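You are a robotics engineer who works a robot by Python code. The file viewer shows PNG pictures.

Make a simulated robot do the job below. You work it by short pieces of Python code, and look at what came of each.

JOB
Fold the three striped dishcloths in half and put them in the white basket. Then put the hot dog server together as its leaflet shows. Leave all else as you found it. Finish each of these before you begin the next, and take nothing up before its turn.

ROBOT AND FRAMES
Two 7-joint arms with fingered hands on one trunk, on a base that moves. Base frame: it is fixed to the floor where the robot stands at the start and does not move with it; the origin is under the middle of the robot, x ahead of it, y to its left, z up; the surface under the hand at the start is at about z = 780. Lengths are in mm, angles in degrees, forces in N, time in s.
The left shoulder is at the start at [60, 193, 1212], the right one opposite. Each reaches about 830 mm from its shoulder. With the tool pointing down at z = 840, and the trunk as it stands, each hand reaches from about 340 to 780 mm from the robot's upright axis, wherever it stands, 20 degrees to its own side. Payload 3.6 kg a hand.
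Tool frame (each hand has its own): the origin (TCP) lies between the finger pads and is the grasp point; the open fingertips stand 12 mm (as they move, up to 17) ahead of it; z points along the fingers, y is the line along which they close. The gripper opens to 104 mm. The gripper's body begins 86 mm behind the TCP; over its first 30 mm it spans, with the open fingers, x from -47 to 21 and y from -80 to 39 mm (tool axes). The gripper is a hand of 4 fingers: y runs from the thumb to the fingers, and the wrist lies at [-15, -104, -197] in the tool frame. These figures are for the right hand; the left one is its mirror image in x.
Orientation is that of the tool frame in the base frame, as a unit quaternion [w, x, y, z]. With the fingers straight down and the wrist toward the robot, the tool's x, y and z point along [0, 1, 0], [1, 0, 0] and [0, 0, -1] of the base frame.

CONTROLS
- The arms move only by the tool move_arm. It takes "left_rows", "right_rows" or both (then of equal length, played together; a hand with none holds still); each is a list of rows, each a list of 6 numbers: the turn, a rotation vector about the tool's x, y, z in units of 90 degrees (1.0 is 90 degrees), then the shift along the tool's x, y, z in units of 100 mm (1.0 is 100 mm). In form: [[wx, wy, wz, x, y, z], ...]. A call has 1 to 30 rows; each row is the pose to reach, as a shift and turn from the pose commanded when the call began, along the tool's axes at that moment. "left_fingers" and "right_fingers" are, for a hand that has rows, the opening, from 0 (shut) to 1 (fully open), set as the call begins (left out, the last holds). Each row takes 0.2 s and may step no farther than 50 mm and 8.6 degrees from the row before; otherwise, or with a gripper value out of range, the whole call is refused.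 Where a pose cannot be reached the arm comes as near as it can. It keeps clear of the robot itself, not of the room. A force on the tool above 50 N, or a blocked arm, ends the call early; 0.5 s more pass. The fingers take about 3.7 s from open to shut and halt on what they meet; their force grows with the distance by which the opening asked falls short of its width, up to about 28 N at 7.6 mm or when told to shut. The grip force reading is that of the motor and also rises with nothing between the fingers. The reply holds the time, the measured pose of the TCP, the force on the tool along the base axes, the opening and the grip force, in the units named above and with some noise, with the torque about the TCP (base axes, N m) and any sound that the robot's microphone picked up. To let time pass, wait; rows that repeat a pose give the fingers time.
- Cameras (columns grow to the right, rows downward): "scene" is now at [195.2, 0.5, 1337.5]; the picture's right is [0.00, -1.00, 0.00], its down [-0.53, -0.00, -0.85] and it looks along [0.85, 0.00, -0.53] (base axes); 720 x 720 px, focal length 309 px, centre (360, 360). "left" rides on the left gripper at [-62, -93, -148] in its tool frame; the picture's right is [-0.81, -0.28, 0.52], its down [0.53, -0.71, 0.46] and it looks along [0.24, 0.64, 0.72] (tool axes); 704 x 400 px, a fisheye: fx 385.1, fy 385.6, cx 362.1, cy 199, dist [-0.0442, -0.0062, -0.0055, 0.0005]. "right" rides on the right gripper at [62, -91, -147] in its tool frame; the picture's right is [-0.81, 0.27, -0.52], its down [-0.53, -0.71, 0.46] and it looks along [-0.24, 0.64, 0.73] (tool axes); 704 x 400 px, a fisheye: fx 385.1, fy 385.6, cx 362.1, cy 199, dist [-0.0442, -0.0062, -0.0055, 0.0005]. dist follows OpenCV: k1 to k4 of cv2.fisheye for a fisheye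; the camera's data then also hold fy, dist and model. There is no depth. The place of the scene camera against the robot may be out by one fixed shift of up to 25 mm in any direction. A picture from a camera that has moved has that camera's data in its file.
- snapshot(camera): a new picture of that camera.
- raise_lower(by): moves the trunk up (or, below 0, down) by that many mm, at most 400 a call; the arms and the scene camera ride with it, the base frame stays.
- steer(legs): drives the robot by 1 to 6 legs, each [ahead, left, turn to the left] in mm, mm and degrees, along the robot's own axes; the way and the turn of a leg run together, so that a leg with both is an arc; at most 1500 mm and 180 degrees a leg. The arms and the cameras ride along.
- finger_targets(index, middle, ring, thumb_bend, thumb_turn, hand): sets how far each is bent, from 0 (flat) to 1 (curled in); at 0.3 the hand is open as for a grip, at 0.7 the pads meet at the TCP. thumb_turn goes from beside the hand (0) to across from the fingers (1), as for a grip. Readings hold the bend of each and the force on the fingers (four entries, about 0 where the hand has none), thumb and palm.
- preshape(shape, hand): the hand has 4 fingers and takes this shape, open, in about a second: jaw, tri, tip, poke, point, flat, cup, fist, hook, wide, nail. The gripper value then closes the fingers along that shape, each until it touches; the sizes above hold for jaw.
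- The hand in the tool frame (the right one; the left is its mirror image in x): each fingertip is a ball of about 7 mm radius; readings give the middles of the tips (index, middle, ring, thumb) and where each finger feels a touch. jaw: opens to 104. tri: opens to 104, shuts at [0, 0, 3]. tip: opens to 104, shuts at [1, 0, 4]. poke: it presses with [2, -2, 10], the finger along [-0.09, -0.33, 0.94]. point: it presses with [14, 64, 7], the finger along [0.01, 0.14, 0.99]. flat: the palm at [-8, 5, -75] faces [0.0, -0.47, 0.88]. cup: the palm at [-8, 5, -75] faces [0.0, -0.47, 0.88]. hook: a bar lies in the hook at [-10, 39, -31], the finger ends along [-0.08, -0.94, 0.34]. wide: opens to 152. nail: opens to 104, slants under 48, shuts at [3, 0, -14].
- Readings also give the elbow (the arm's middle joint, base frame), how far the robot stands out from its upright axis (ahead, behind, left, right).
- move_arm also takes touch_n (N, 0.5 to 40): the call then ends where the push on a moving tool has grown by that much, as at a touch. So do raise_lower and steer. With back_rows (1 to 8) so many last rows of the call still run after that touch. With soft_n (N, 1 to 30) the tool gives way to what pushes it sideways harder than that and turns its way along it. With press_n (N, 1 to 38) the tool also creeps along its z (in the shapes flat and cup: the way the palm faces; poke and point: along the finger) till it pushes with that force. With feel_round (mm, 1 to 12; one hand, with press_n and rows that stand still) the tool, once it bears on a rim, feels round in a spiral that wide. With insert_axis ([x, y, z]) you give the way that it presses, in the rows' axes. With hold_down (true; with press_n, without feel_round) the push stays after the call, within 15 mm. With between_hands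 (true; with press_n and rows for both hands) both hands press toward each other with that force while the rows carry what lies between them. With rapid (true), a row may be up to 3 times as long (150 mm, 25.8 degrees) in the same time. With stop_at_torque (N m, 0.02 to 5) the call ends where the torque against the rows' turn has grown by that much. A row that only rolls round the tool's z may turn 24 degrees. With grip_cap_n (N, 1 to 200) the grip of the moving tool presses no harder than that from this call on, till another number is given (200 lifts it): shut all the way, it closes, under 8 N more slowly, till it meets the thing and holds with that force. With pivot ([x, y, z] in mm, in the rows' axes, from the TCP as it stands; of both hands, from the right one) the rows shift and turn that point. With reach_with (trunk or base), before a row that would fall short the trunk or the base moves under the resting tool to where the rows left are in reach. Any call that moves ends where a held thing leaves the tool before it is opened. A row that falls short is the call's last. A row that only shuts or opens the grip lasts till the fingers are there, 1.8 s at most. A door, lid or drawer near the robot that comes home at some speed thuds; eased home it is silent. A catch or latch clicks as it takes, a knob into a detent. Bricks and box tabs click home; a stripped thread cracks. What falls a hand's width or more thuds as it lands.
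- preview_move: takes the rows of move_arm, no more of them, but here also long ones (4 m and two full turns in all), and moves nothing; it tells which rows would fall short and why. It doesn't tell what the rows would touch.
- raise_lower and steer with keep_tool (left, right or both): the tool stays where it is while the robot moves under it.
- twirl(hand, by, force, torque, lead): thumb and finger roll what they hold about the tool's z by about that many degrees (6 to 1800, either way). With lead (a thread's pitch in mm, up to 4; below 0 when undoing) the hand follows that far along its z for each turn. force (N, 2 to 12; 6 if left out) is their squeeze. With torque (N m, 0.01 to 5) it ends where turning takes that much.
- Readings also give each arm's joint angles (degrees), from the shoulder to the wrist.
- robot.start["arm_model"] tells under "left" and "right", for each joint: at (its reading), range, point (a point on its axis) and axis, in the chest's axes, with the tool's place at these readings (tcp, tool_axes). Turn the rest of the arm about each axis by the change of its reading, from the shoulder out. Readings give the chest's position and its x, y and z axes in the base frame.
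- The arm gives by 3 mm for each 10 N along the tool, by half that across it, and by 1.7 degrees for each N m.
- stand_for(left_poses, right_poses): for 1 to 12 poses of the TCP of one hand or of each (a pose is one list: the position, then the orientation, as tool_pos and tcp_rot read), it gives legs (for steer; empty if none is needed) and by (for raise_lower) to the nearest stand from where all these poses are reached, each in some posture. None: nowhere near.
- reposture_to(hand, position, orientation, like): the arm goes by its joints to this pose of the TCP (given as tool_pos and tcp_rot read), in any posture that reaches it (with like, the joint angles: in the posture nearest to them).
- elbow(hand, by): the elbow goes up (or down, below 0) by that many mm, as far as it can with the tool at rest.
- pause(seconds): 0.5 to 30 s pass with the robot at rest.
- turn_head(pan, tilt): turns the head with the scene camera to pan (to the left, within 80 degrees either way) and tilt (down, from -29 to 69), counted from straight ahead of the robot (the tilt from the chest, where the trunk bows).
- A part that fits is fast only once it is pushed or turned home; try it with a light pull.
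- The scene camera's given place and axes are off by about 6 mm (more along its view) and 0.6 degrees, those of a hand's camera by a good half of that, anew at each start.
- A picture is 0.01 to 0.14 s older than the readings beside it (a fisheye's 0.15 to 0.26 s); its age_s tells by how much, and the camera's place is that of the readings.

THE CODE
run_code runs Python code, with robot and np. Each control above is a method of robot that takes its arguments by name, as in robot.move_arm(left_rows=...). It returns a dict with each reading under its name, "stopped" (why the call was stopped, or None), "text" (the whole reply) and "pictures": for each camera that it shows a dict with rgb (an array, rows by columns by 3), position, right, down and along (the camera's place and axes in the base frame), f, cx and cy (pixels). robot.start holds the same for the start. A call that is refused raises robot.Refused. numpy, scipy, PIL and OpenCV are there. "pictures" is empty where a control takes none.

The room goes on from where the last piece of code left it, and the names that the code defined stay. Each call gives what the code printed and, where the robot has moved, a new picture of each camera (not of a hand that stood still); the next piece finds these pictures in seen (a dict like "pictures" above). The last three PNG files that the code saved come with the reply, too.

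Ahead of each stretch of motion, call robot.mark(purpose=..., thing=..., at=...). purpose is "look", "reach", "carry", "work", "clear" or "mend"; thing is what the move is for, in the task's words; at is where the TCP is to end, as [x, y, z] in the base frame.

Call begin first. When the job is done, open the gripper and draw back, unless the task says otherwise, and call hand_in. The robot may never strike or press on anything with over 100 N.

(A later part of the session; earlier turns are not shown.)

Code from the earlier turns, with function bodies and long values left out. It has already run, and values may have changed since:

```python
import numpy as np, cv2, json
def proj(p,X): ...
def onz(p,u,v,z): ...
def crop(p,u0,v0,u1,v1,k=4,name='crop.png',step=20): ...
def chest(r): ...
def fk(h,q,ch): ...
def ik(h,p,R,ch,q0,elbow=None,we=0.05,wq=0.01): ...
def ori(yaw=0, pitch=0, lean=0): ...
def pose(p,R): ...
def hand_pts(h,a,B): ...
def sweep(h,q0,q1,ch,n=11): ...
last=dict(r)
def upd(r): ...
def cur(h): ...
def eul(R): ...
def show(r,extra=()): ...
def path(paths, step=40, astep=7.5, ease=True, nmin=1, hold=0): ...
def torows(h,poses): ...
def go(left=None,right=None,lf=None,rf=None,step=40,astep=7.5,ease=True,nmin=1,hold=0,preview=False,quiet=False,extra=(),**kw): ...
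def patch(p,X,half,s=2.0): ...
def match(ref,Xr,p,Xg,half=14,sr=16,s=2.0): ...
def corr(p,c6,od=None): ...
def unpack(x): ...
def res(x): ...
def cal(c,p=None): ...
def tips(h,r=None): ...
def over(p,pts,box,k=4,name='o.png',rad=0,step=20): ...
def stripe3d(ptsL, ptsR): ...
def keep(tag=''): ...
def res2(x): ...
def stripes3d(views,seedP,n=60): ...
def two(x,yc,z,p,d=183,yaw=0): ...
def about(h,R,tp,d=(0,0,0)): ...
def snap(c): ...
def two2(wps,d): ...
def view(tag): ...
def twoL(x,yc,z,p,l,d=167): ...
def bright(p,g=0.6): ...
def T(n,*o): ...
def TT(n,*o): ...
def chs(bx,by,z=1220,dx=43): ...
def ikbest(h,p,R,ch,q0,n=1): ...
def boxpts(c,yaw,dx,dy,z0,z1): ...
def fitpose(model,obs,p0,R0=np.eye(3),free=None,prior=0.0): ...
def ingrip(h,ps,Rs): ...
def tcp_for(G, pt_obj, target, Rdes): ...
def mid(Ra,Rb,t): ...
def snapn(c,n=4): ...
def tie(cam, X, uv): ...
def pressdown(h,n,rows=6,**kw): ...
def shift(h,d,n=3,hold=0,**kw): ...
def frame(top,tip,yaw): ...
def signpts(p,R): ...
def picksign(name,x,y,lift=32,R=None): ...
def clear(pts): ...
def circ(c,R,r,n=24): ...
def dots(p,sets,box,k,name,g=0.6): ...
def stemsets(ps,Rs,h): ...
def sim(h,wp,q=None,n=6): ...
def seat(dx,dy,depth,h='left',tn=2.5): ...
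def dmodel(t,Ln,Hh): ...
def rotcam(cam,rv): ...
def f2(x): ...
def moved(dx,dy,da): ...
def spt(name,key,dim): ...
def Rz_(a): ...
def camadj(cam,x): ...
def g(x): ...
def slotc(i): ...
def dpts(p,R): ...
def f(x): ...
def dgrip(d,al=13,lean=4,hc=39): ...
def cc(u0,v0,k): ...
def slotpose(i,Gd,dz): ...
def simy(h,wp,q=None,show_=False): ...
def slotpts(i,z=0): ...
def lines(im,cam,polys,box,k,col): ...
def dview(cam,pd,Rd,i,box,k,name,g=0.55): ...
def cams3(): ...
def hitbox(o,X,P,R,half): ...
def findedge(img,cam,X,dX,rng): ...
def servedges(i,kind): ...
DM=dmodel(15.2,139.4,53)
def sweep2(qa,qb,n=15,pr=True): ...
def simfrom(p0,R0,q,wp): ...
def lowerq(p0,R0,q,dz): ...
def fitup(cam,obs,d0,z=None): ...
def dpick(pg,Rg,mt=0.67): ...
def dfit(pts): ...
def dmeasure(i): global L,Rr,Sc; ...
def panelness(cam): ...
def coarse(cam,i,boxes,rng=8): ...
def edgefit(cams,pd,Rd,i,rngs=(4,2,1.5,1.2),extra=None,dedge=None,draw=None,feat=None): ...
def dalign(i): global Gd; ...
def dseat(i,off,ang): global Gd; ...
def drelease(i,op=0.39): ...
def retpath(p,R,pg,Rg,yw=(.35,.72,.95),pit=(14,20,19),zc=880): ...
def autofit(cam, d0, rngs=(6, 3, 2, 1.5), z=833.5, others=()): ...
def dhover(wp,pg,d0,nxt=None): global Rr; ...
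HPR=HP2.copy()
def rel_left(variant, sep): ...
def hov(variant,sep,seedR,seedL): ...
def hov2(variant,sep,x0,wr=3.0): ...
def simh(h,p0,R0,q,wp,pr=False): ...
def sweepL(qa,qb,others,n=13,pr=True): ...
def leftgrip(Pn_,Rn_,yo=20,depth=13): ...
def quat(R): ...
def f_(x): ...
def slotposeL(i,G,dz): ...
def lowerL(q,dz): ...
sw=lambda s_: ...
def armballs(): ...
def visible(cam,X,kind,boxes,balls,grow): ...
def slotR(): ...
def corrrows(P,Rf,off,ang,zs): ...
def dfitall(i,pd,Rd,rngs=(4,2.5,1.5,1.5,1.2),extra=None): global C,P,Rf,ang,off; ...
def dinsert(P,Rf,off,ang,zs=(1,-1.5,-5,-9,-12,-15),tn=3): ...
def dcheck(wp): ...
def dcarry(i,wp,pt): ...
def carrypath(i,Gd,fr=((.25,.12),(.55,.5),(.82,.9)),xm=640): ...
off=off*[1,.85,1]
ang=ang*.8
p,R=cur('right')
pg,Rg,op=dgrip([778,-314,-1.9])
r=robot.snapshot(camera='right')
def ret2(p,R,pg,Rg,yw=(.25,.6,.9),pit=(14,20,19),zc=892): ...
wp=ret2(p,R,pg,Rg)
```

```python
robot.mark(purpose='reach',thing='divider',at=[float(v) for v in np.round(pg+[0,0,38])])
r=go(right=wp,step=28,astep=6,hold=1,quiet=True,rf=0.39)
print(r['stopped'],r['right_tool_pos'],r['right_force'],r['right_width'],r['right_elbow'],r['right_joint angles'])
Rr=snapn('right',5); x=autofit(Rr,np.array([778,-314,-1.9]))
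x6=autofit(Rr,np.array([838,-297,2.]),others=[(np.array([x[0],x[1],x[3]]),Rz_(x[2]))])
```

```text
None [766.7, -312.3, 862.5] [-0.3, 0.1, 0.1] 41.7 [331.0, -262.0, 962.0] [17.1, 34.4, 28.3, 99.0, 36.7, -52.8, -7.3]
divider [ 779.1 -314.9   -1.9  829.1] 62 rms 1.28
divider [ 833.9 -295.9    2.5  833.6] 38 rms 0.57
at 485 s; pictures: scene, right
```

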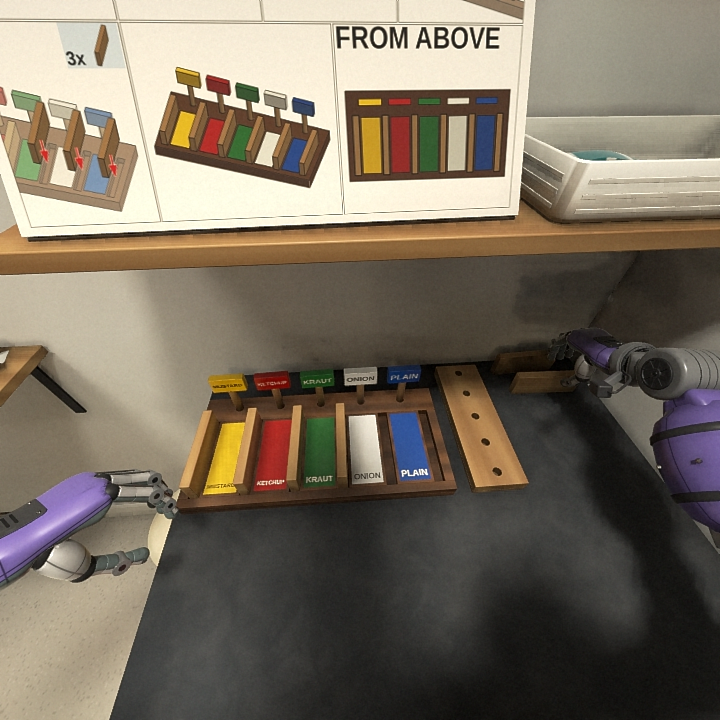

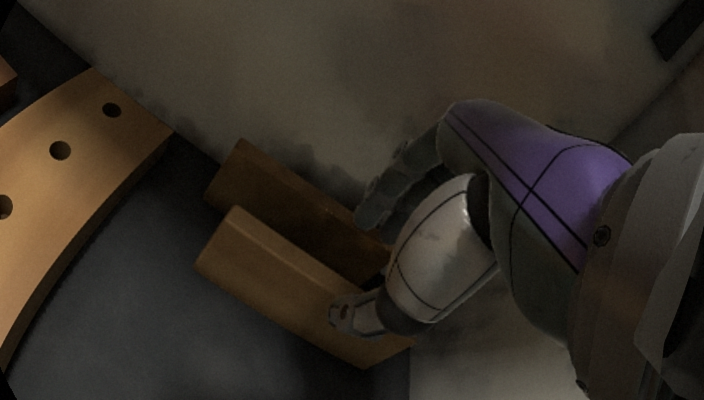

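```python
print(DM)
crop(bright(Rr,0.5),170,120,450,390,4,'a.png')
print(proj(Rr,np.array([x[0],x[1],x[3]])+np.array(list(DM.values()))@Rz_(x[2]).T))
```

```text
{'tfl': array([-7.6, 69.7,  0. ]), 'tfr': array([ -7.6, -69.7,   0. ]), 'tbl': array([ 7.6, 69.7,  0. ]), 'tbr': array([  7.6, -69.7,   0. ]), 'bfl': array([ -7.6,  69.7, -53. ]), 'bfr': array([ -7.6, -69.7, -53. ]), 'bbl': array([  7.6,  69.7, -53. ]), 'bbr': array([  7.6, -69.7, -53. ])}
[[223.6 218.4]
 [416.4 342.3]
 [234.2 202.1]
 [416.9 324. ]
 [190.6 266.9]
 [363.2 369.9]
 [200.3 251.1]
 [365.5 353.2]]
at 485 s; pictures: a.png
```

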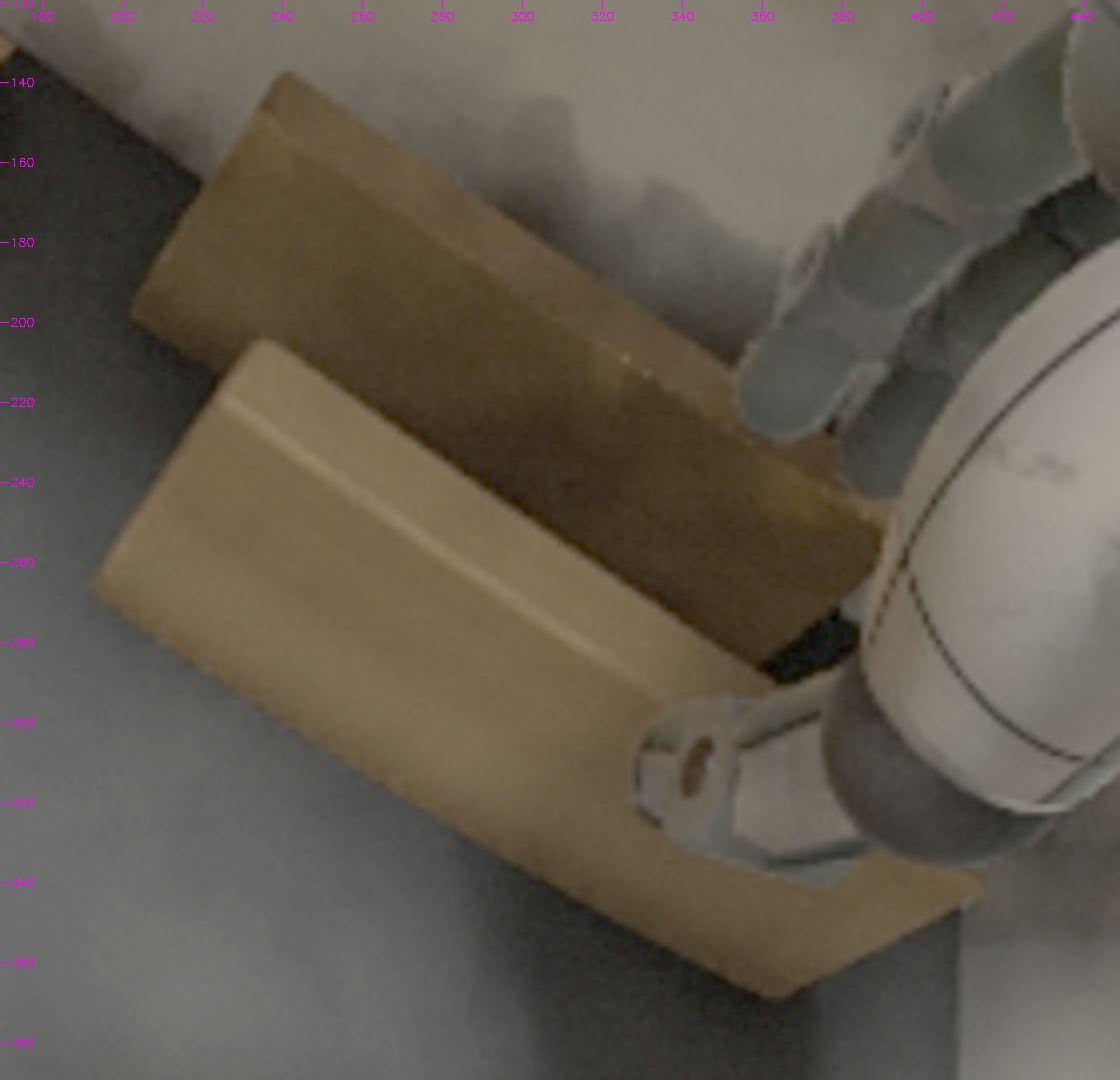

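```python
R0=Rr
r=robot.snapshot(camera='right');pic=r['pictures']['right'];print({k:v for k,v in pic.items() if k!='rgb'})
Rr=snapn('right',5);print(R0['position'],Rr['position']); x=autofit(Rr,np.array([778,-314,-1.9]))
x6=autofit(Rr,np.array([838,-297,2.]),others=[(np.array([x[0],x[1],x[3]]),Rz_(x[2]))])
print(np.abs(R0['rgb'].astype(float)-Rr['rgb']).mean())
```

```text
{'position': array([ 639.5, -237.8,  971.8]), 'right': array([ 0.1, -0.8,  0.6]), 'down': array([-0.6, -0.6, -0.6]), 'along': array([ 0.8, -0.3, -0.5]), 'f': 385.1, 'cx': 362.1, 'cy': 199.0, 'fy': 385.6, 'dist': array([-0., -0., -0.,  0.]), 'model': 'fisheye', 'age_s': 0.225}
[ 630.7 -235.8  973.8] [ 630.7 -235.8  973.8]
divider [ 779.2 -314.9   -1.9  829. ] 62 rms 1.29
divider [ 834.1 -295.9    2.5  833.5] 39 rms 0.69
1.8659765625
at 485 s; pictures: none, as the robot has not moved
```

```python
pg,Rg,op=dgrip([779.0,-314,-1.9])
robot.mark(purpose='reach',thing='divider',at=[float(v) for v in np.round(pg)])
r=dpick(pg,Rg)
```

```text
None [769.7, -311.5, 823.7] [-0.1, 0.0, 0.0] [0.1, 0.0, 0.0, 0.0, 0.1, 0.1]
[0.0, 0.3, -0.2] [11.1, 7.1, 0.0, 0.1, 18.1, 0.0] [0.62, 0.6, 0.54, 0.65, 1.0] [[7.5, 19.2, 3.2], [-11.2, 17.7, 6.4], [-27.4, 28.3, 0.7], [2.1, -7.1, 2.1]] 10.9
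at 487 s; pictures: scene, right
```

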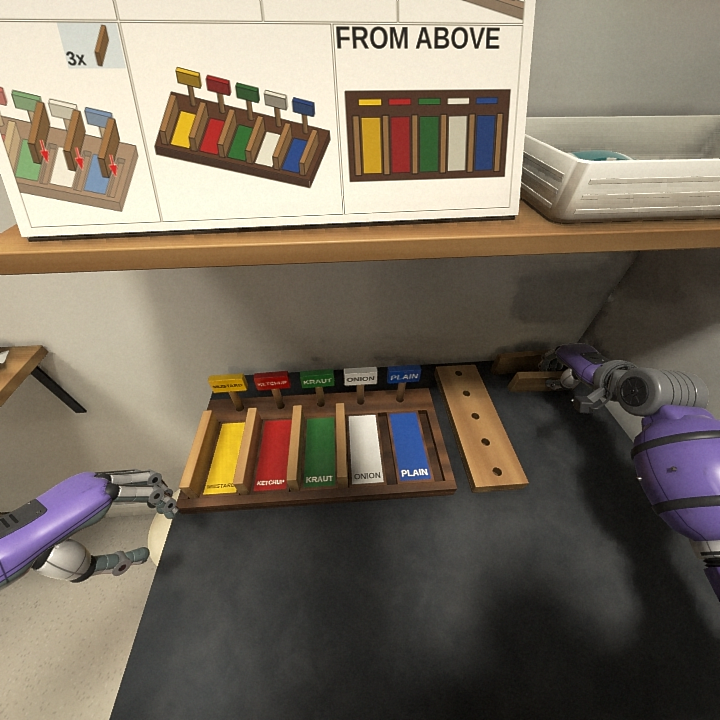

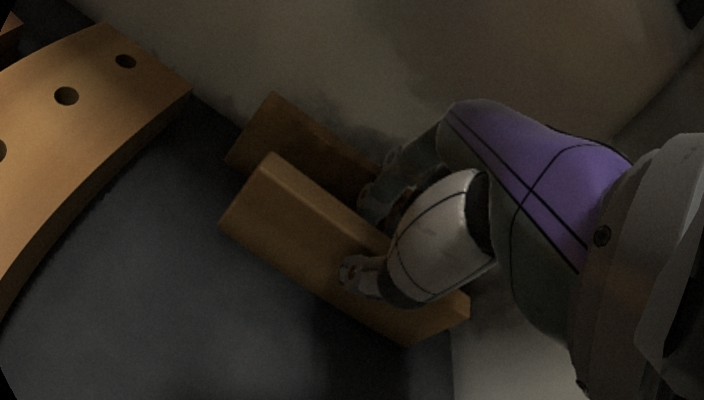

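```python
p,R=cur('right')
robot.mark(purpose='carry',thing='divider',at=[float(v) for v in np.round(p+[-22,8,52])])
r=go(right=[(p+[-8,0,26],R),(p+[-22,8,52],R)],step=20,hold=1,quiet=True);print(r['stopped'],r['right_tool_pos'],r['right_force'],r['right_finger forces'])
Rr=snapn('right',4);crop(bright(Rr,0.55),200,125,490,375,4,'a.png');
```

```text
None [747.6, -303.4, 876.1] [-0.4, -0.2, -0.8] [11.1, 6.7, 0.1, 0.1, 17.7, 0.0]
at 488 s; pictures: scene, right, a.png
```

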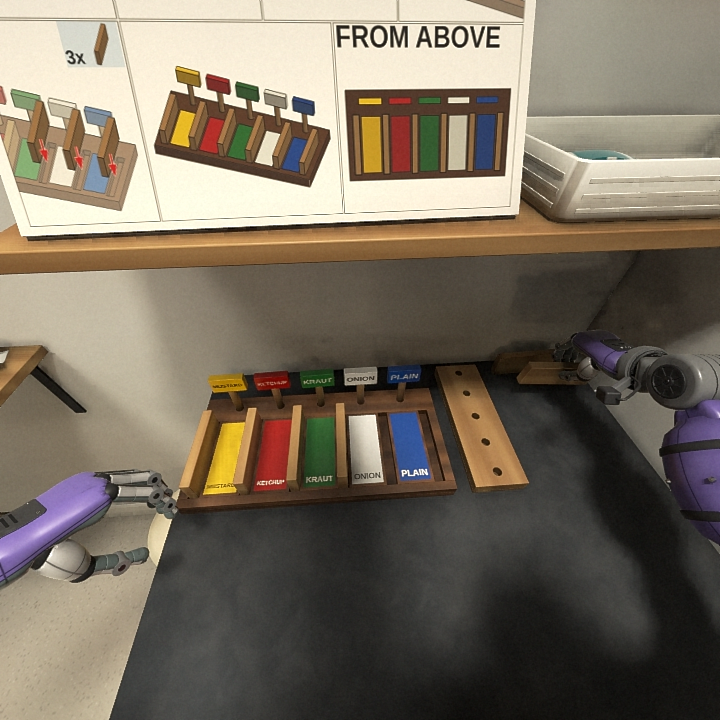

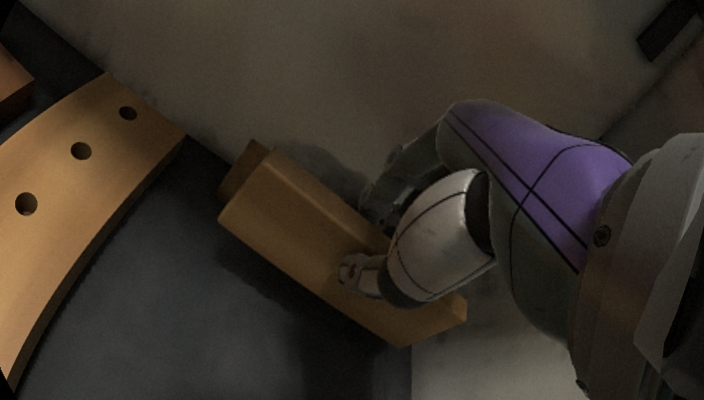

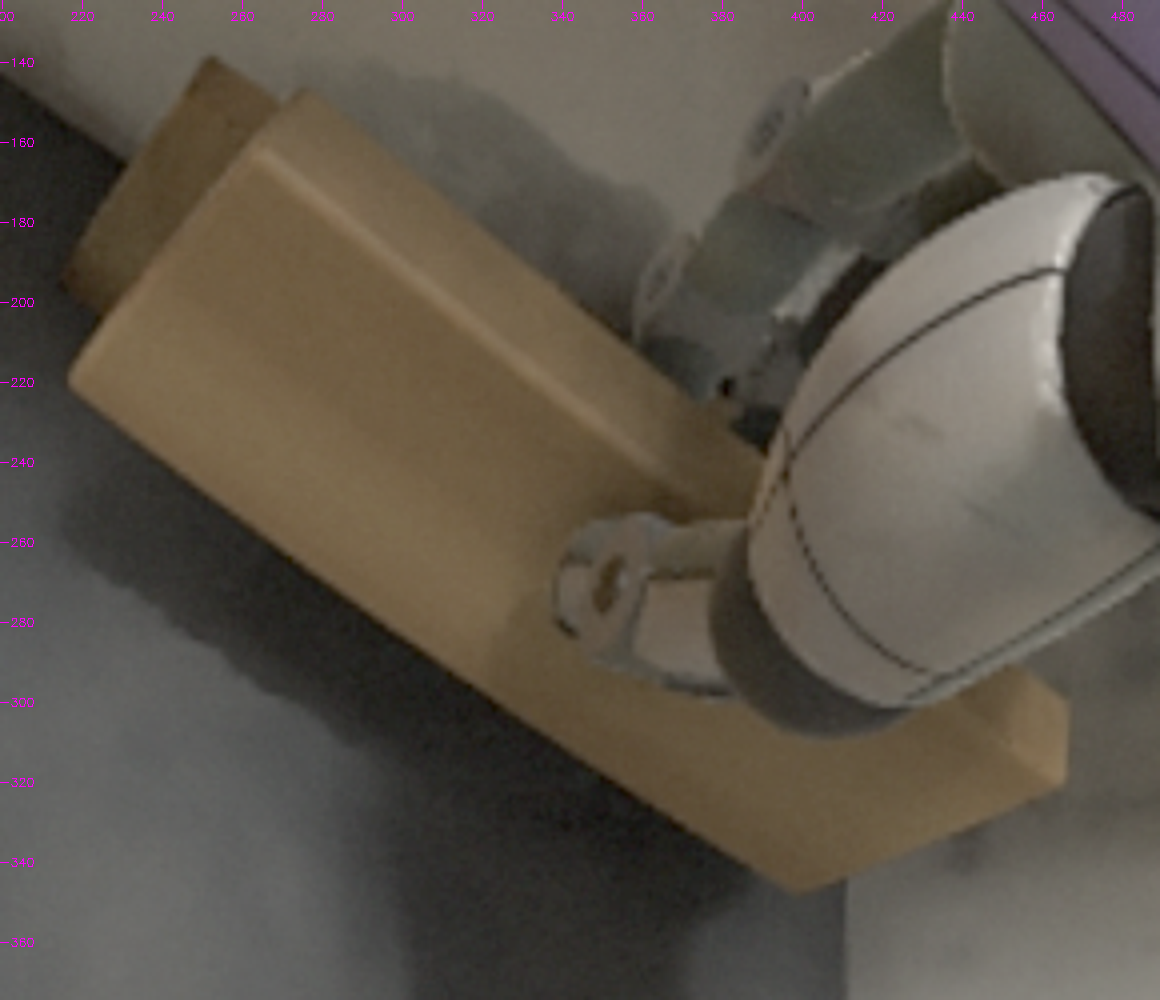

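```python
Gd=dfit(dict(tbl=(305,82),tfl=(251,152),bfl=(63,378),bfr=(799,896),tfr=(1066,786),tbr=(1070,700)))
wp,pt,Rt=carrypath(5,Gd,fr=((.27,.14),(.57,.54),(.84,.92)))
for a,B in wp: print(np.round(a),eul(B))
q=dcheck(wp)
out=path({'right':wp},32,7)['right']
for a,B in out:
    D=np.array(dpts(a+B@Gd[0],B@Gd[1]));print(np.round(a),np.round(D.min(0)),np.round(D.max(0)))
```

```text
pos [ 754.1 -305.   887.8] yaw,pitch,roll [-3.2 -6.8  3. ] extra [] res [-0.4, -0.3, 0.3, -0.4, 0.0, 0.6, 0.6, -0.7, -0.1, 0.0, -0.5, 0.8]
[ 655. -211.  882.] [10.7 16.6  4.9]
[ 640. -108.  882.] [47.9 14.1  7. ]
[640. -15. 878.] [83.3 10.9  7. ]
[654.  32. 870.] [90.8 10.3  6.8]
[658.  40. 858.] [90.8 10.3  6.8]
16 rows; elbow ymin -309 hand ymin -345 shelf 69.0 err 0.0 q [ 36.  39. -15. 108.  78. -74. -58.] elb [ 412. -246.  975.]
signs gap 24
[ 731. -291.  877.] [ 729. -362.  832.] [ 753. -220.  893.]
[ 702. -268.  879.] [ 699. -339.  834.] [ 725. -197.  895.]
[ 678. -246.  881.] [ 671. -317.  836.] [ 704. -174.  896.]
[ 661. -225.  882.] [ 650. -295.  837.] [ 690. -152.  897.]
[ 653. -204.  882.] [ 638. -274.  838.] [ 687. -132.  897.]
[ 649. -185.  882.] [ 626. -252.  838.] [ 690. -112.  896.]
[ 645. -166.  882.] [ 615. -230.  839.] [693. -95. 895.]
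[ 643. -147.  882.] [ 605. -207.  839.] [696. -78. 895.]
[ 641. -129.  882.] [ 597. -184.  840.] [700. -63. 894.]
[ 640. -111.  882.] [ 590. -160.  840.] [703. -49. 894.]
[640. -93. 882.] [ 585. -136.  840.] [707. -37. 894.]
[640. -77. 882.] [ 580. -113.  839.] [710. -27. 893.]
[640. -61. 881.] [577. -89. 838.] [711. -17. 893.]
[640. -43. 880.] [574. -64. 837.] [712.  -7. 891.]
[640. -23. 879.] [572. -35. 836.] [712.   5. 890.]
[644.   4. 876.] [575.  -2. 834.] [715.  26. 887.]
[654.  33. 869.] [585.  32. 827.] [725.  49. 880.]
[658.  40. 858.] [589.  40. 815.] [728.  56. 868.]
at 488 s; pictures: none, as the robot has not moved
```

```python
dcarry(5,wp,pt)
```

```text
None [657.0, 39.6, 856.7] [-0.6, 0.7, -0.9] [11.2, 6.7, 0.1, 0.0, 17.9, 0.0] [416.0, -258.0, 987.0] [36.7, 41.9, -18.7, 108.4, 79.4, -69.9, -57.6]
predicted [-1.  -0.5  6.1]
coarse [33.  1. -3.] 57
R [(59, 0.61), (49, 0.22)] L [(58, 0.4), (60, 0.26)] S [(28, 0.34), (87, 0.15)] 
bottom centre - slot [-0.2 -2.5  5. ] rot about x,y,z [-1.3 -0.5 -0.6]
angles [-1.3 -0.5 -0.6]
at 492 s; pictures: scene, right, a.png, b.png, c.png
```

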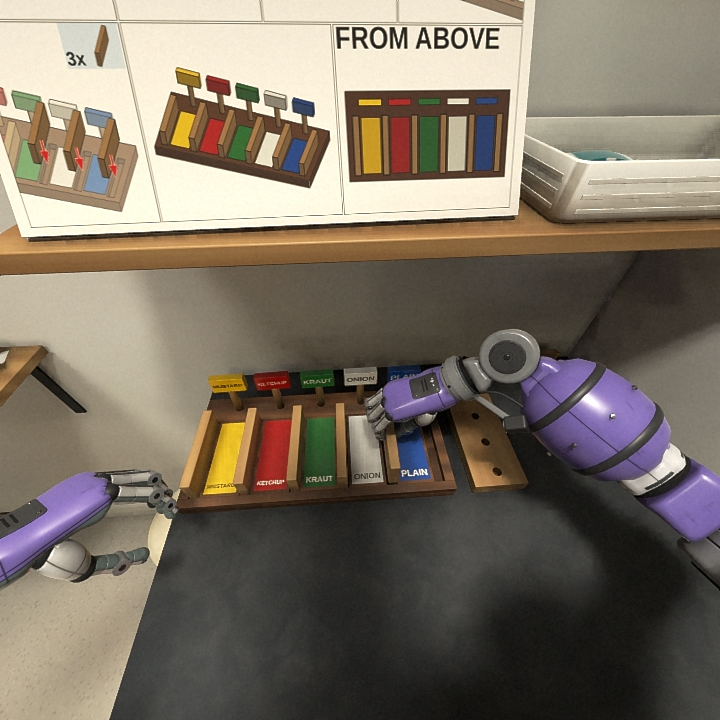

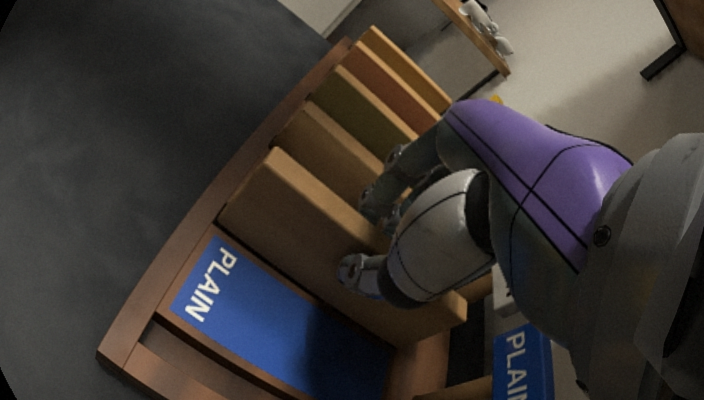

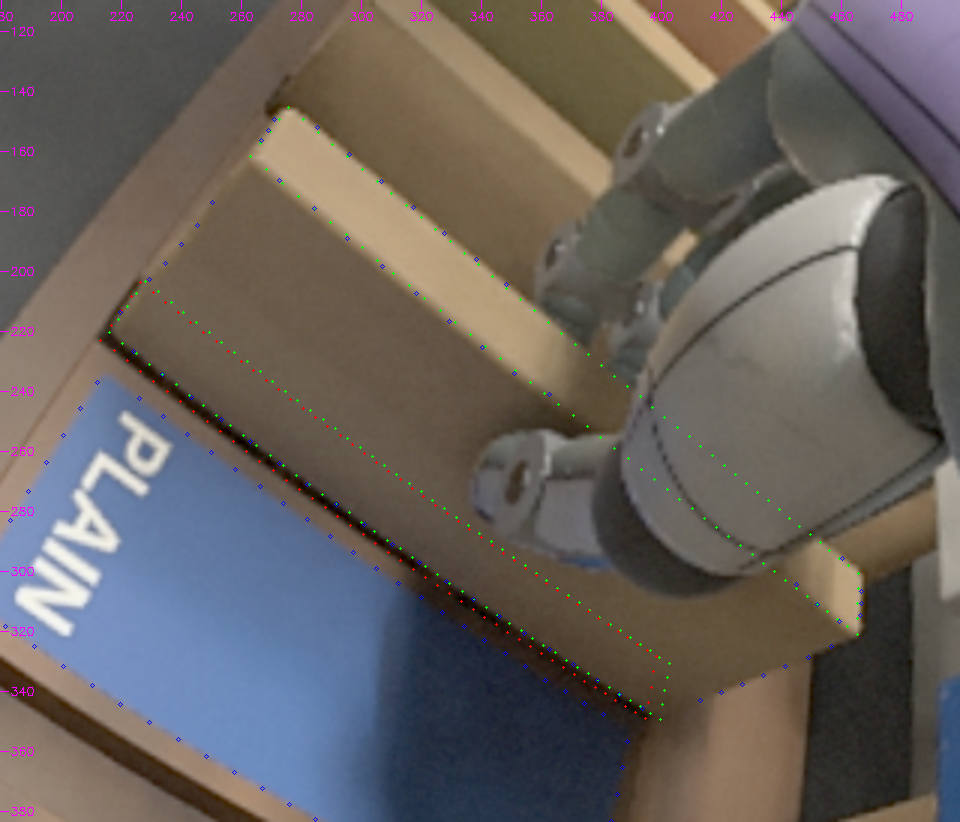

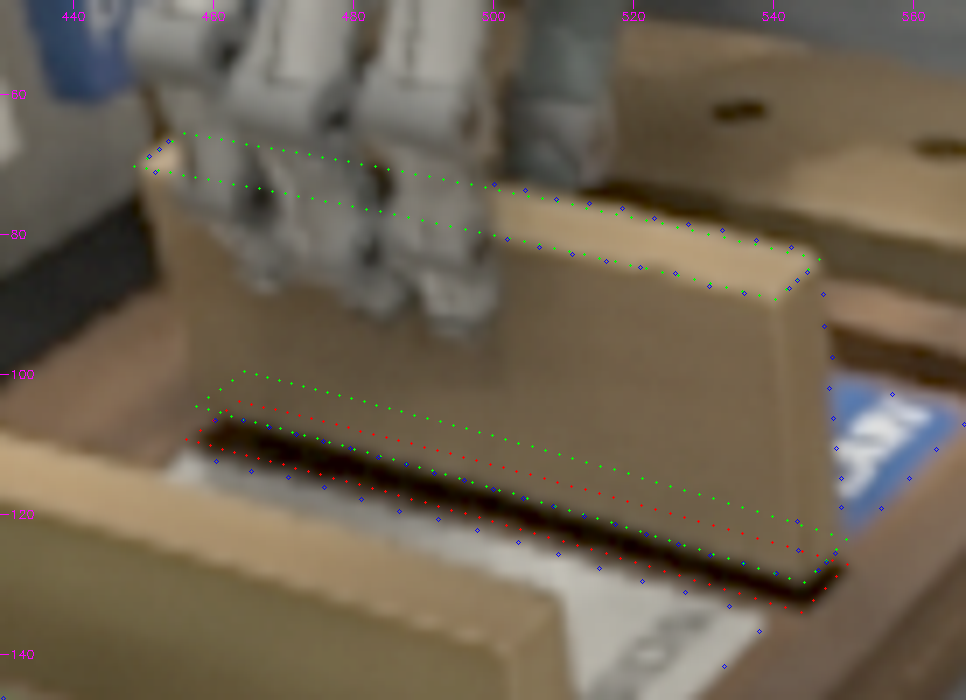

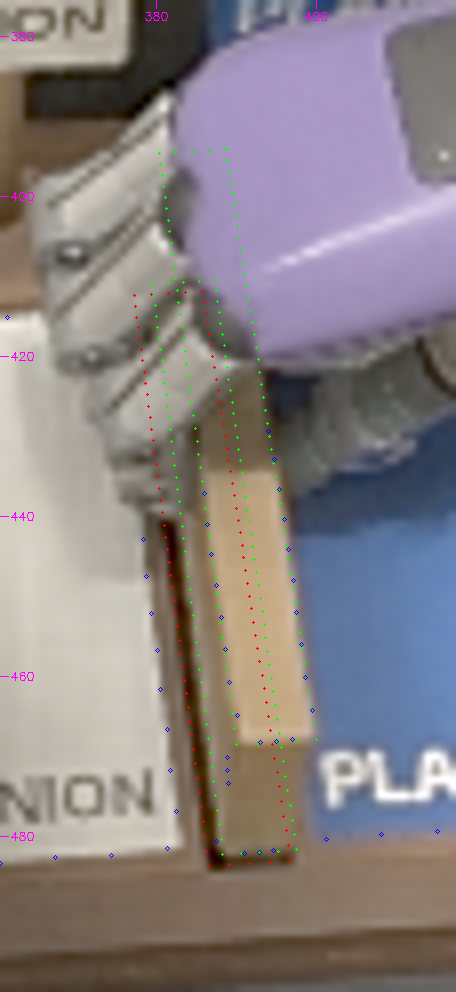

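```python
dalign(5)
```

```text
[657.7, 41.3, 855.2] [-0.7, 0.6, -0.9]
predicted [0.2 0.3 3.7]
coarse [33.7  1.5 -2. ] 56
R [(60, 0.59), (47, 0.2)] L [(59, 0.45), (60, 0.26)] S [(27, 0.23), (89, 0.16)] 
bottom centre - slot [-0.4  0.5  4. ] rot about x,y,z [ 0.1 -0.1  0.2]
angles [ 0.1 -0.1  0.2]
at 493 s; pictures: scene, a.png, b.png, c.png
```

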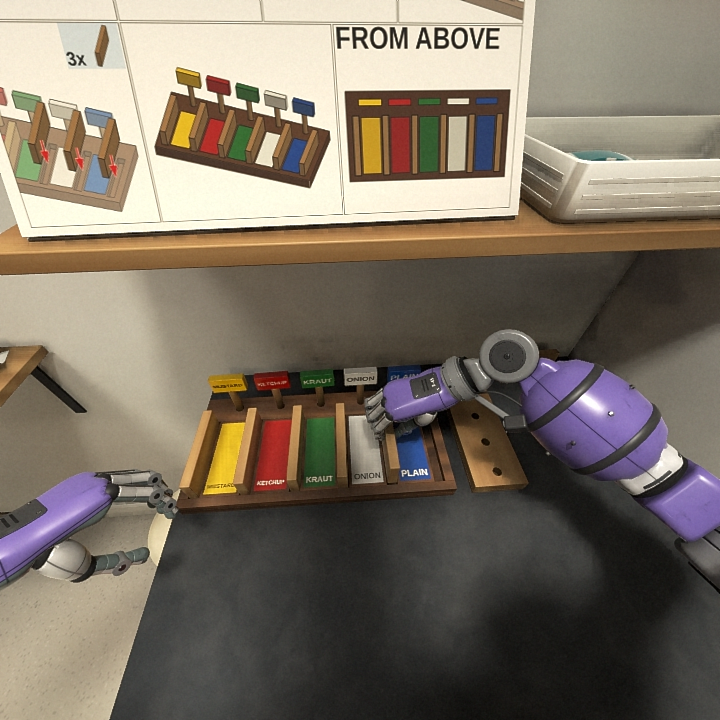

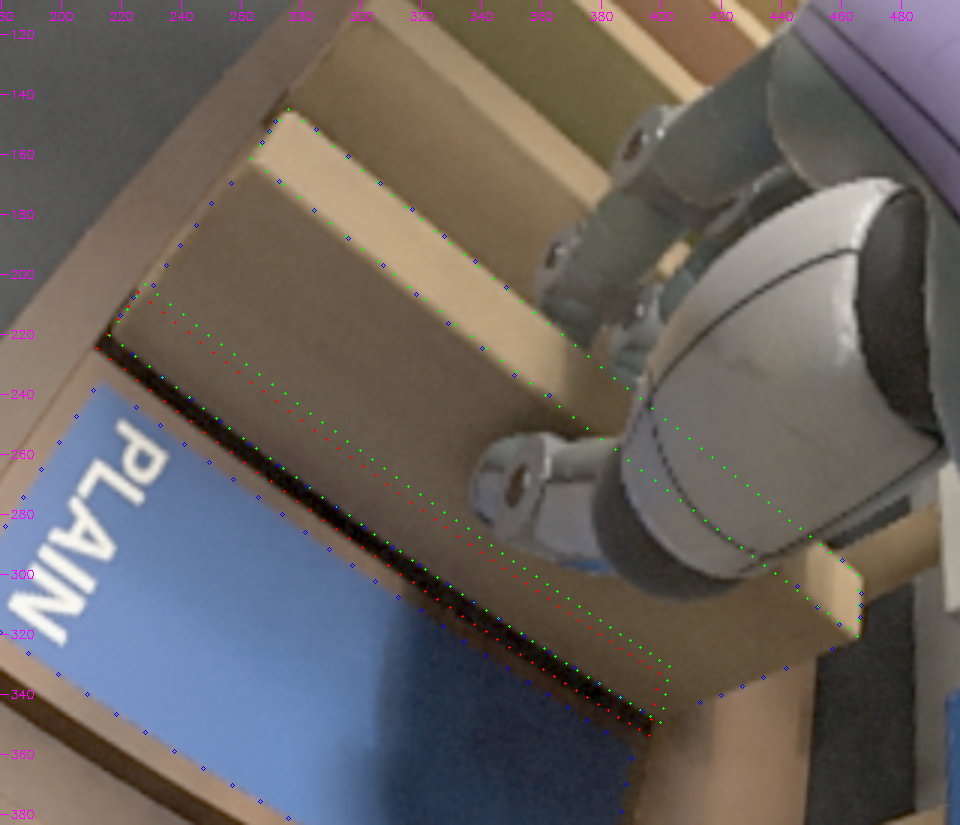

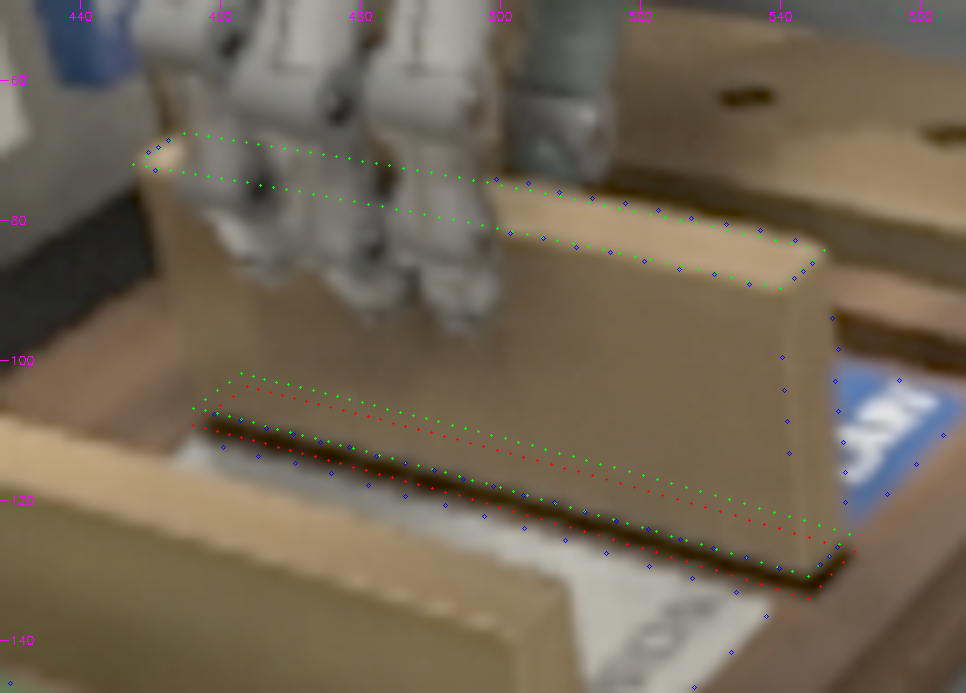

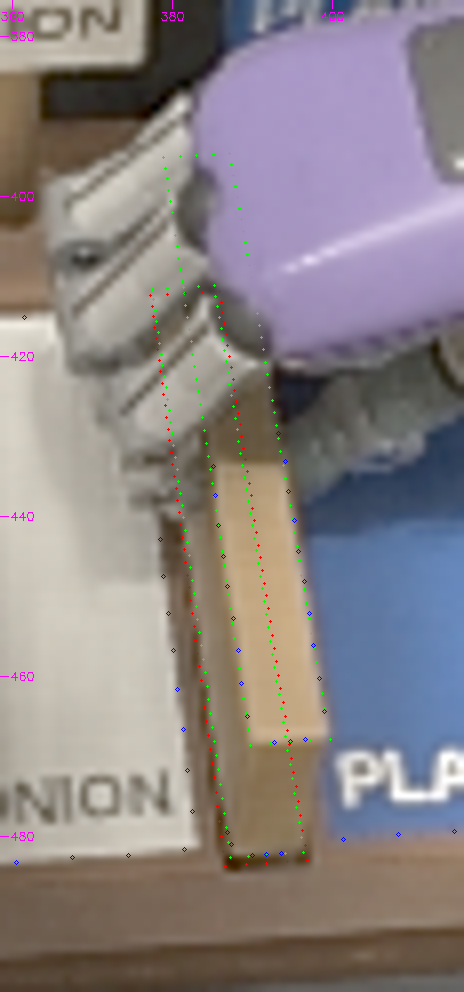

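```python
d=dseat(5,off,ang)
```

```text
stopped in row 6 (right hand): the force on the tool changed by as much as was asked; the commanded pose now lies on the row's line, as far along as the tool got [657.7, 41.2, 837.9] [-0.9, 0.7, 0.6] [-0.06, -0.13, -0.09] [11.4, 6.9, 0.0, 0.0, 18.4, 0.1] None
bottom - slot [ -0.4   0.4 -13.3]
at 495 s; pictures: scene, right, a.png, b.png
```

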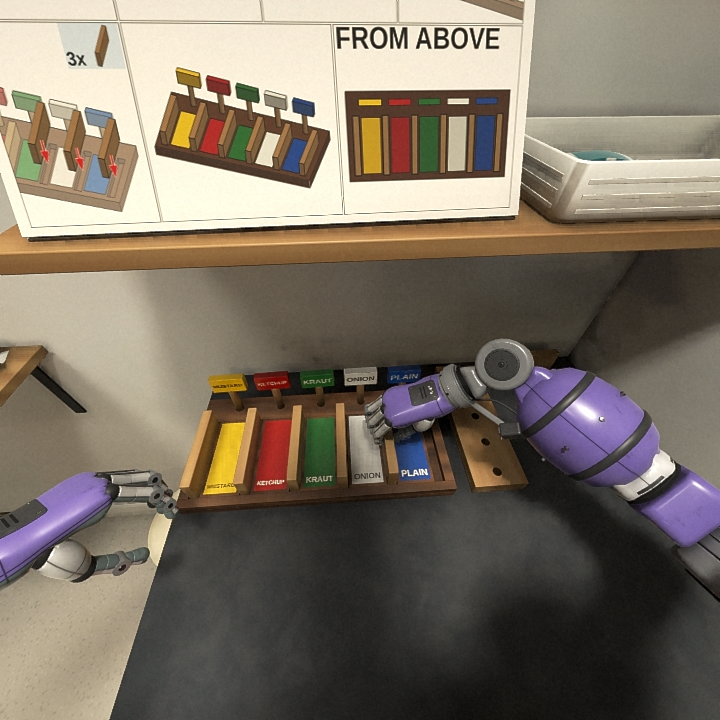

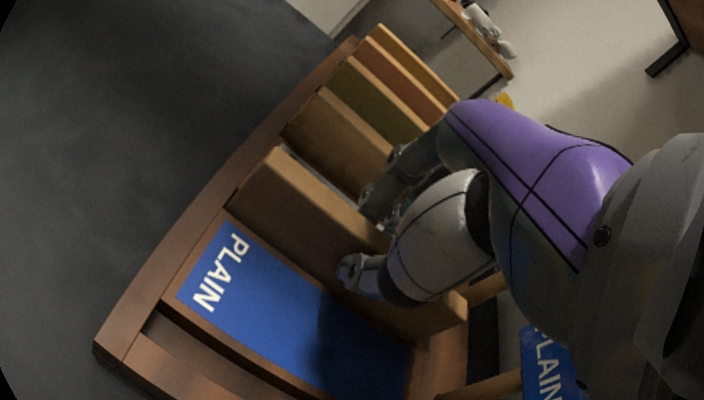

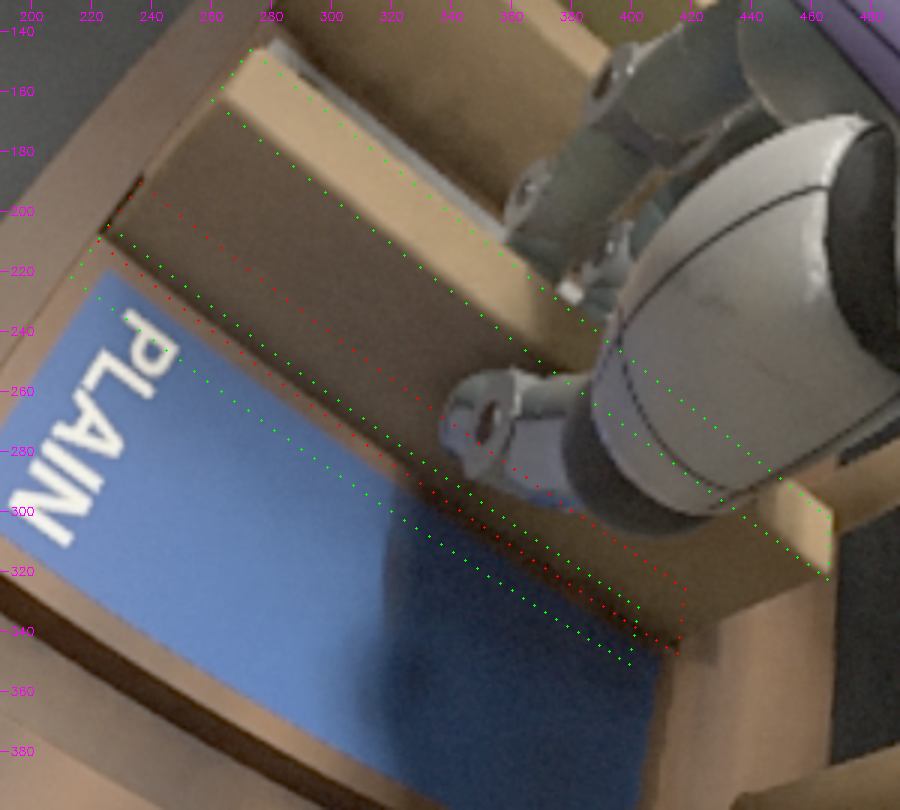

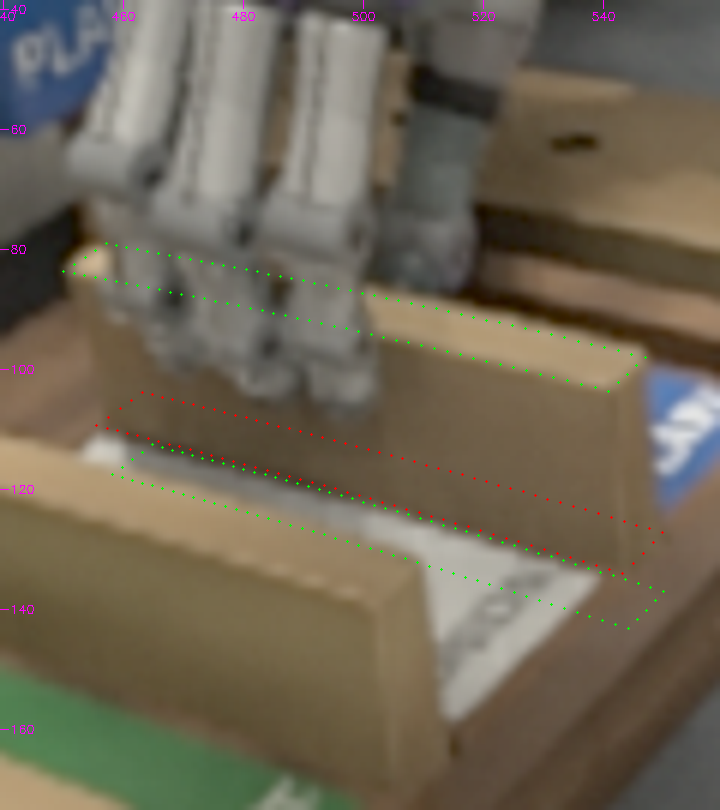

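```python
drelease(5)
p,R=cur('right');print(p,eul(R))
pg,Rg,op=dgrip([838,-296.5,2.2]);print(pg,eul(Rg),op)
def ret3(p,R,pg,Rg,yw=(.27,.62,.9),pit=(14,20,19),zc=892,xs=(655,700,770)):
    wp=[(p+[0,0,18],R),(p+[-2,-6,42],R)]
    y0=p[1]-8;y1=pg[1];e0=eul(R);e1=eul(Rg)
    for t,s_,pp,x_ in zip((.29,.58,.82),yw,pit,xs):
        wp.append(((x_,y0+(y1-y0)*t,zc),ori(e0[0]+(e1[0]-e0[0])*s_,pp,3)))
    return wp+[(pg+[-10,10,60],Rg),(pg+[-2,0,38],Rg)]
wp=ret3(p,R,pg,Rg)
for a,B in wp: print(np.round(a),eul(B))
q=simy('right',wp,show_=True)
out=path({'right':wp},28,6)['right']
for a,B in out:
    X=HPR[:,:3]@B.T+a
    print(np.round(a),'xmax',round((X[:,0]+HPR[:,3]).max()),'zmin',round((X[:,2]-HPR[:,3]).min()),'sign',round(min(np.linalg.norm(np.maximum(0,np.maximum([752,-28,780]-X_,X_-[770,356,902])))-rr for X_,rr in zip(X,HPR[:,3]))))
```

```text
t 496.1 None pos [657.8, 41.1, 837.8] F [-1.1, 0.5, -0.4] M [-0.03, -0.13, -0.1] w 18.8 ff [0.0, 0.0, 0.0, 0.1, 0.0, 0.0] {'right_mean force': [-1.15, 0.64, 0.61]}
[35.8, 40.6, -19.1, 104.6, 81.1, -68.7, -62.7] [412.0, -253.0, 981.0]
[657.8  41.1 837.8] [91.4 11.6  6.6]
[ 827.9 -294.7  823.4] [ 2.2 17.   4. ] 0.39166228181452034
[658.  41. 856.] [91.4 11.6  6.6]
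[656.  35. 880.] [91.4 11.6  6.6]
[655. -62. 892.] [67.3 14.   3. ]
[ 700. -157.  892.] [36.1 20.   3. ]
[ 770. -236.  892.] [11.1 19.   3. ]
[ 818. -285.  883.] [ 2.2 17.   4. ]
[ 826. -295.  861.] [ 2.2 17.   4. ]
[658.  41. 859.] [ 37.  42. -18. 107.  82. -70. -60.] [ 417. -257.  987.]
[656.  28. 883.] [ 35.  44. -15. 111.  83. -70. -55.] [ 412. -271.  996.]
[655.   1. 888.] [ 29.  47.  -9. 114.  83. -67. -51.] [ 390. -289. 1002.]
[655. -32. 891.] [ 21.  49.  -1. 116.  84. -64. -48.] [ 364. -305. 1010.]
[655. -62. 892.] [ 14.  50.   7. 117.  84. -62. -46.] [ 340. -314. 1013.]
[658. -85. 892.] [  8.  48.  14. 118.  82. -59. -44.] [ 317. -314. 1010.]
[ 668. -107.  892.] [  5.  46.  18. 118.  80. -57. -41.] [ 303. -311. 1006.]
[ 680. -127.  892.] [  4.  44.  21. 117.  76. -55. -37.] [ 294. -307. 1000.]
[ 694. -148.  892.] [  4.  42.  23. 116.  72. -53. -33.] [ 289. -300.  994.]
[ 709. -169.  892.] [  5.  40.  25. 115.  67. -51. -28.] [ 290. -295.  988.]
[ 727. -191.  892.] [  8.  39.  25. 113.  60. -52. -21.] [ 299. -288.  982.]
[ 748. -213.  892.] [ 12.  38.  24. 110.  53. -53. -15.] [ 314. -280.  975.]
[ 771. -237.  892.] [ 17.  37.  23. 106.  45. -54. -10.] [ 333. -272.  971.]
[ 800. -266.  889.] [ 23.  38.  21.  98.  42. -54.  -8.] [ 361. -270.  975.]
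[ 821. -288.  879.] [ 28.  39.  19.  91.  39. -53.  -8.] [ 383. -265.  978.]
[ 826. -295.  861.] [ 29.  38.  18.  87.  40. -49. -11.] [ 386. -263.  977.]
16 rows; elbow ymin -314 hand ymin -360 shelf 63.0 err 0.0 q [ 29.  38.  18.  87.  40. -49. -11.] elb [ 386. -263.  977.]
[658.  41. 853.] xmax 716 zmin 835 sign 61
[656.  35. 880.] xmax 714 zmin 861 sign 63
[655.  20. 885.] xmax 703 zmin 867 sign 59
[655.  -4. 889.] xmax 696 zmin 870 sign 57
[655. -32. 891.] xmax 699 zmin 872 sign 54
[655. -57. 892.] xmax 703 zmin 872 sign 51
[656. -77. 892.] xmax 706 zmin 872 sign 55
[662. -95. 892.] xmax 713 zmin 871 sign 63
[ 671. -112.  892.] xmax 723 zmin 871 sign 74
[ 681. -129.  892.] xmax 734 zmin 870 sign 80
[ 693. -146.  892.] xmax 745 zmin 869 sign 90
[ 704. -163.  892.] xmax 756 zmin 869 sign 105
[ 718. -181.  892.] xmax 770 zmin 869 sign 123
[ 735. -200.  892.] xmax 786 zmin 869 sign 143
[ 753. -218.  892.] xmax 803 zmin 869 sign 164
[ 771. -236.  892.] xmax 820 zmin 869 sign 188
[ 791. -257.  891.] xmax 840 zmin 868 sign 198
[ 811. -277.  886.] xmax 859 zmin 865 sign 196
[ 823. -290.  874.] xmax 870 zmin 853 sign 195
[ 826. -295.  861.] xmax 873 zmin 840 sign 193
at 496 s; pictures: scene, right
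```

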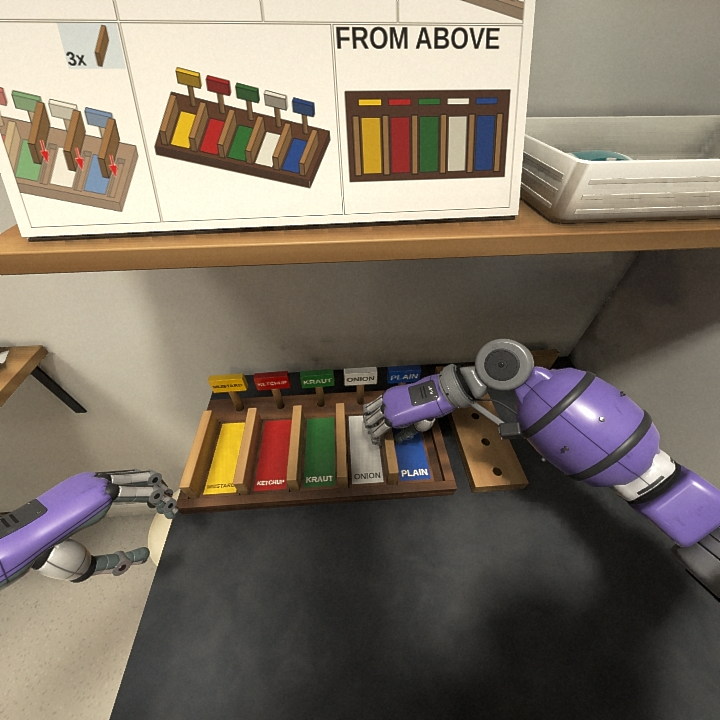

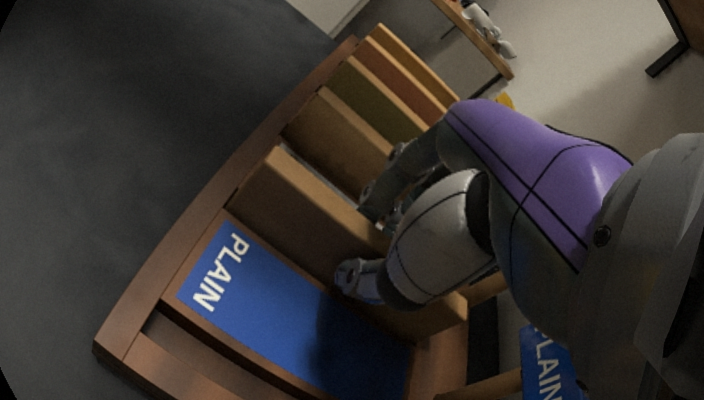

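```python
C=dict(R0);C['position']=R0['position']+[-.5,1.4,4.4]
for uv in [(170,125),(195,144),(219,163),(100,72)]: print(uv,np.round(onz(C,*uv,780.5),1))
for k,uv,z in [('tbl',(240.5,136),833.5),('tfl',(234.5,148),833.5),('bfl',(201.5,198),780.5),('bfr',(359.5,286),780.5)]: print(k,np.round(onz(C,*uv,z),1))
print(HPR)
wp=ret3(p,R,pg,Rg,yw=(.38,.72,.94),xs=(650,700,770))
q=simy('right',wp)
out=path({'right':wp},28,6)['right']
print(len(out),min(min(np.linalg.norm(np.maximum(0,np.maximum([752,-28,780]-X_,X_-[770,356,902])))-rr for X_,rr in zip(HPR[:,:3]@B.T+a,HPR[:,3])) for a,B in out))
```

```text
(170, 125) [ 875.7 -167.2  780.5]
(195, 144) [ 875.3 -194.5  780.5]
(219, 163) [ 873.8 -220.3  780.5]
(100, 72) [874.2 -81.5 780.5]
tbl [ 844.7 -224.2  833.5]
tfl [ 829.8 -226.   833.5]
bfl [ 829.6 -225.3  780.5]
bfr [ 844.5 -370.2  780.5]
[[   6.   35.    4.    8.]
 [ -12.   35.    4.    8.]
 [ -27.   36.    1.    8.]
 [   0.  -36.    3.    8.]
 [   6.   38.  -10.   10.]
 [ -27.   40.  -12.   10.]
 [   6.   45.  -32.   11.]
 [ -27.   48.  -35.   11.]
 [   4.  -36.  -15.   12.]
 [  -5.  -35.  -60.   28.]
 [ -11.   20.  -80.   36.]
 [ -13.  -15. -100.   40.]
 [ -13.  -50. -125.   40.]
 [  62.  -91. -147.   28.]
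 [ -15. -104. -197.   60.]]
16 rows; elbow ymin -309 hand ymin -360 shelf 64.0 err 0.0 q [ 29.  38.  18.  87.  39. -50. -11.] elb [ 386. -261.  976.]
21 53.74040107017364
at 496 s; pictures: none, as the robot has not moved
```

```python
pg,Rg,op=dgrip([839.5,-295.5,2.3])
wp=ret3(p,R,pg,Rg,yw=(.38,.72,.94),xs=(650,700,768))
wp[-2]=(pg+[-16,12,56],Rg);wp[-1]=(pg+[-6,0,38],Rg)
robot.mark(purpose='reach',thing='divider',at=[float(v) for v in np.round(wp[-1][0])])
r=go(right=wp,step=26,astep=6,hold=2,quiet=True,rf=0.39)
print(r['stopped'],r['right_tool_pos'],r['right_force'],r['right_width'],r['right_elbow'],r['right_joint angles'],r['right_fingertips'])
Rr=snapn('right',5); x=autofit(Rr,np.array([839.5,-295.5,2.3]))
crop(bright(Rr,0.5),170,120,450,390,4,'a.png')
print(proj(Rr,np.array([x[0],x[1],x[3]])+np.array(list(DM.values()))@Rz_(x[2]).T))
```

```text
None [822.1, -294.5, 862.3] [-0.2, 0.4, 0.1] 41.4 [381.1, -274.0, 984.0] [27.4, 40.8, 16.1, 87.8, 40.2, -48.4, -7.0] [[6.4, 28.1, 4.0], [-10.5, 28.0, 4.6], [-26.6, 28.2, 0.9], [-0.4, -27.6, 2.6]]
divider [ 840.2 -294.1    2.5  834.4] 55 rms 0.59
[[229.  205. ]
 [421.3 329.8]
 [239.3 189.2]
 [421.5 311.8]
 [195.  255.7]
 [367.9 359.3]
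 [204.5 240.1]
 [370.  342.6]]
at 501 s; pictures: scene, right, a.png
```

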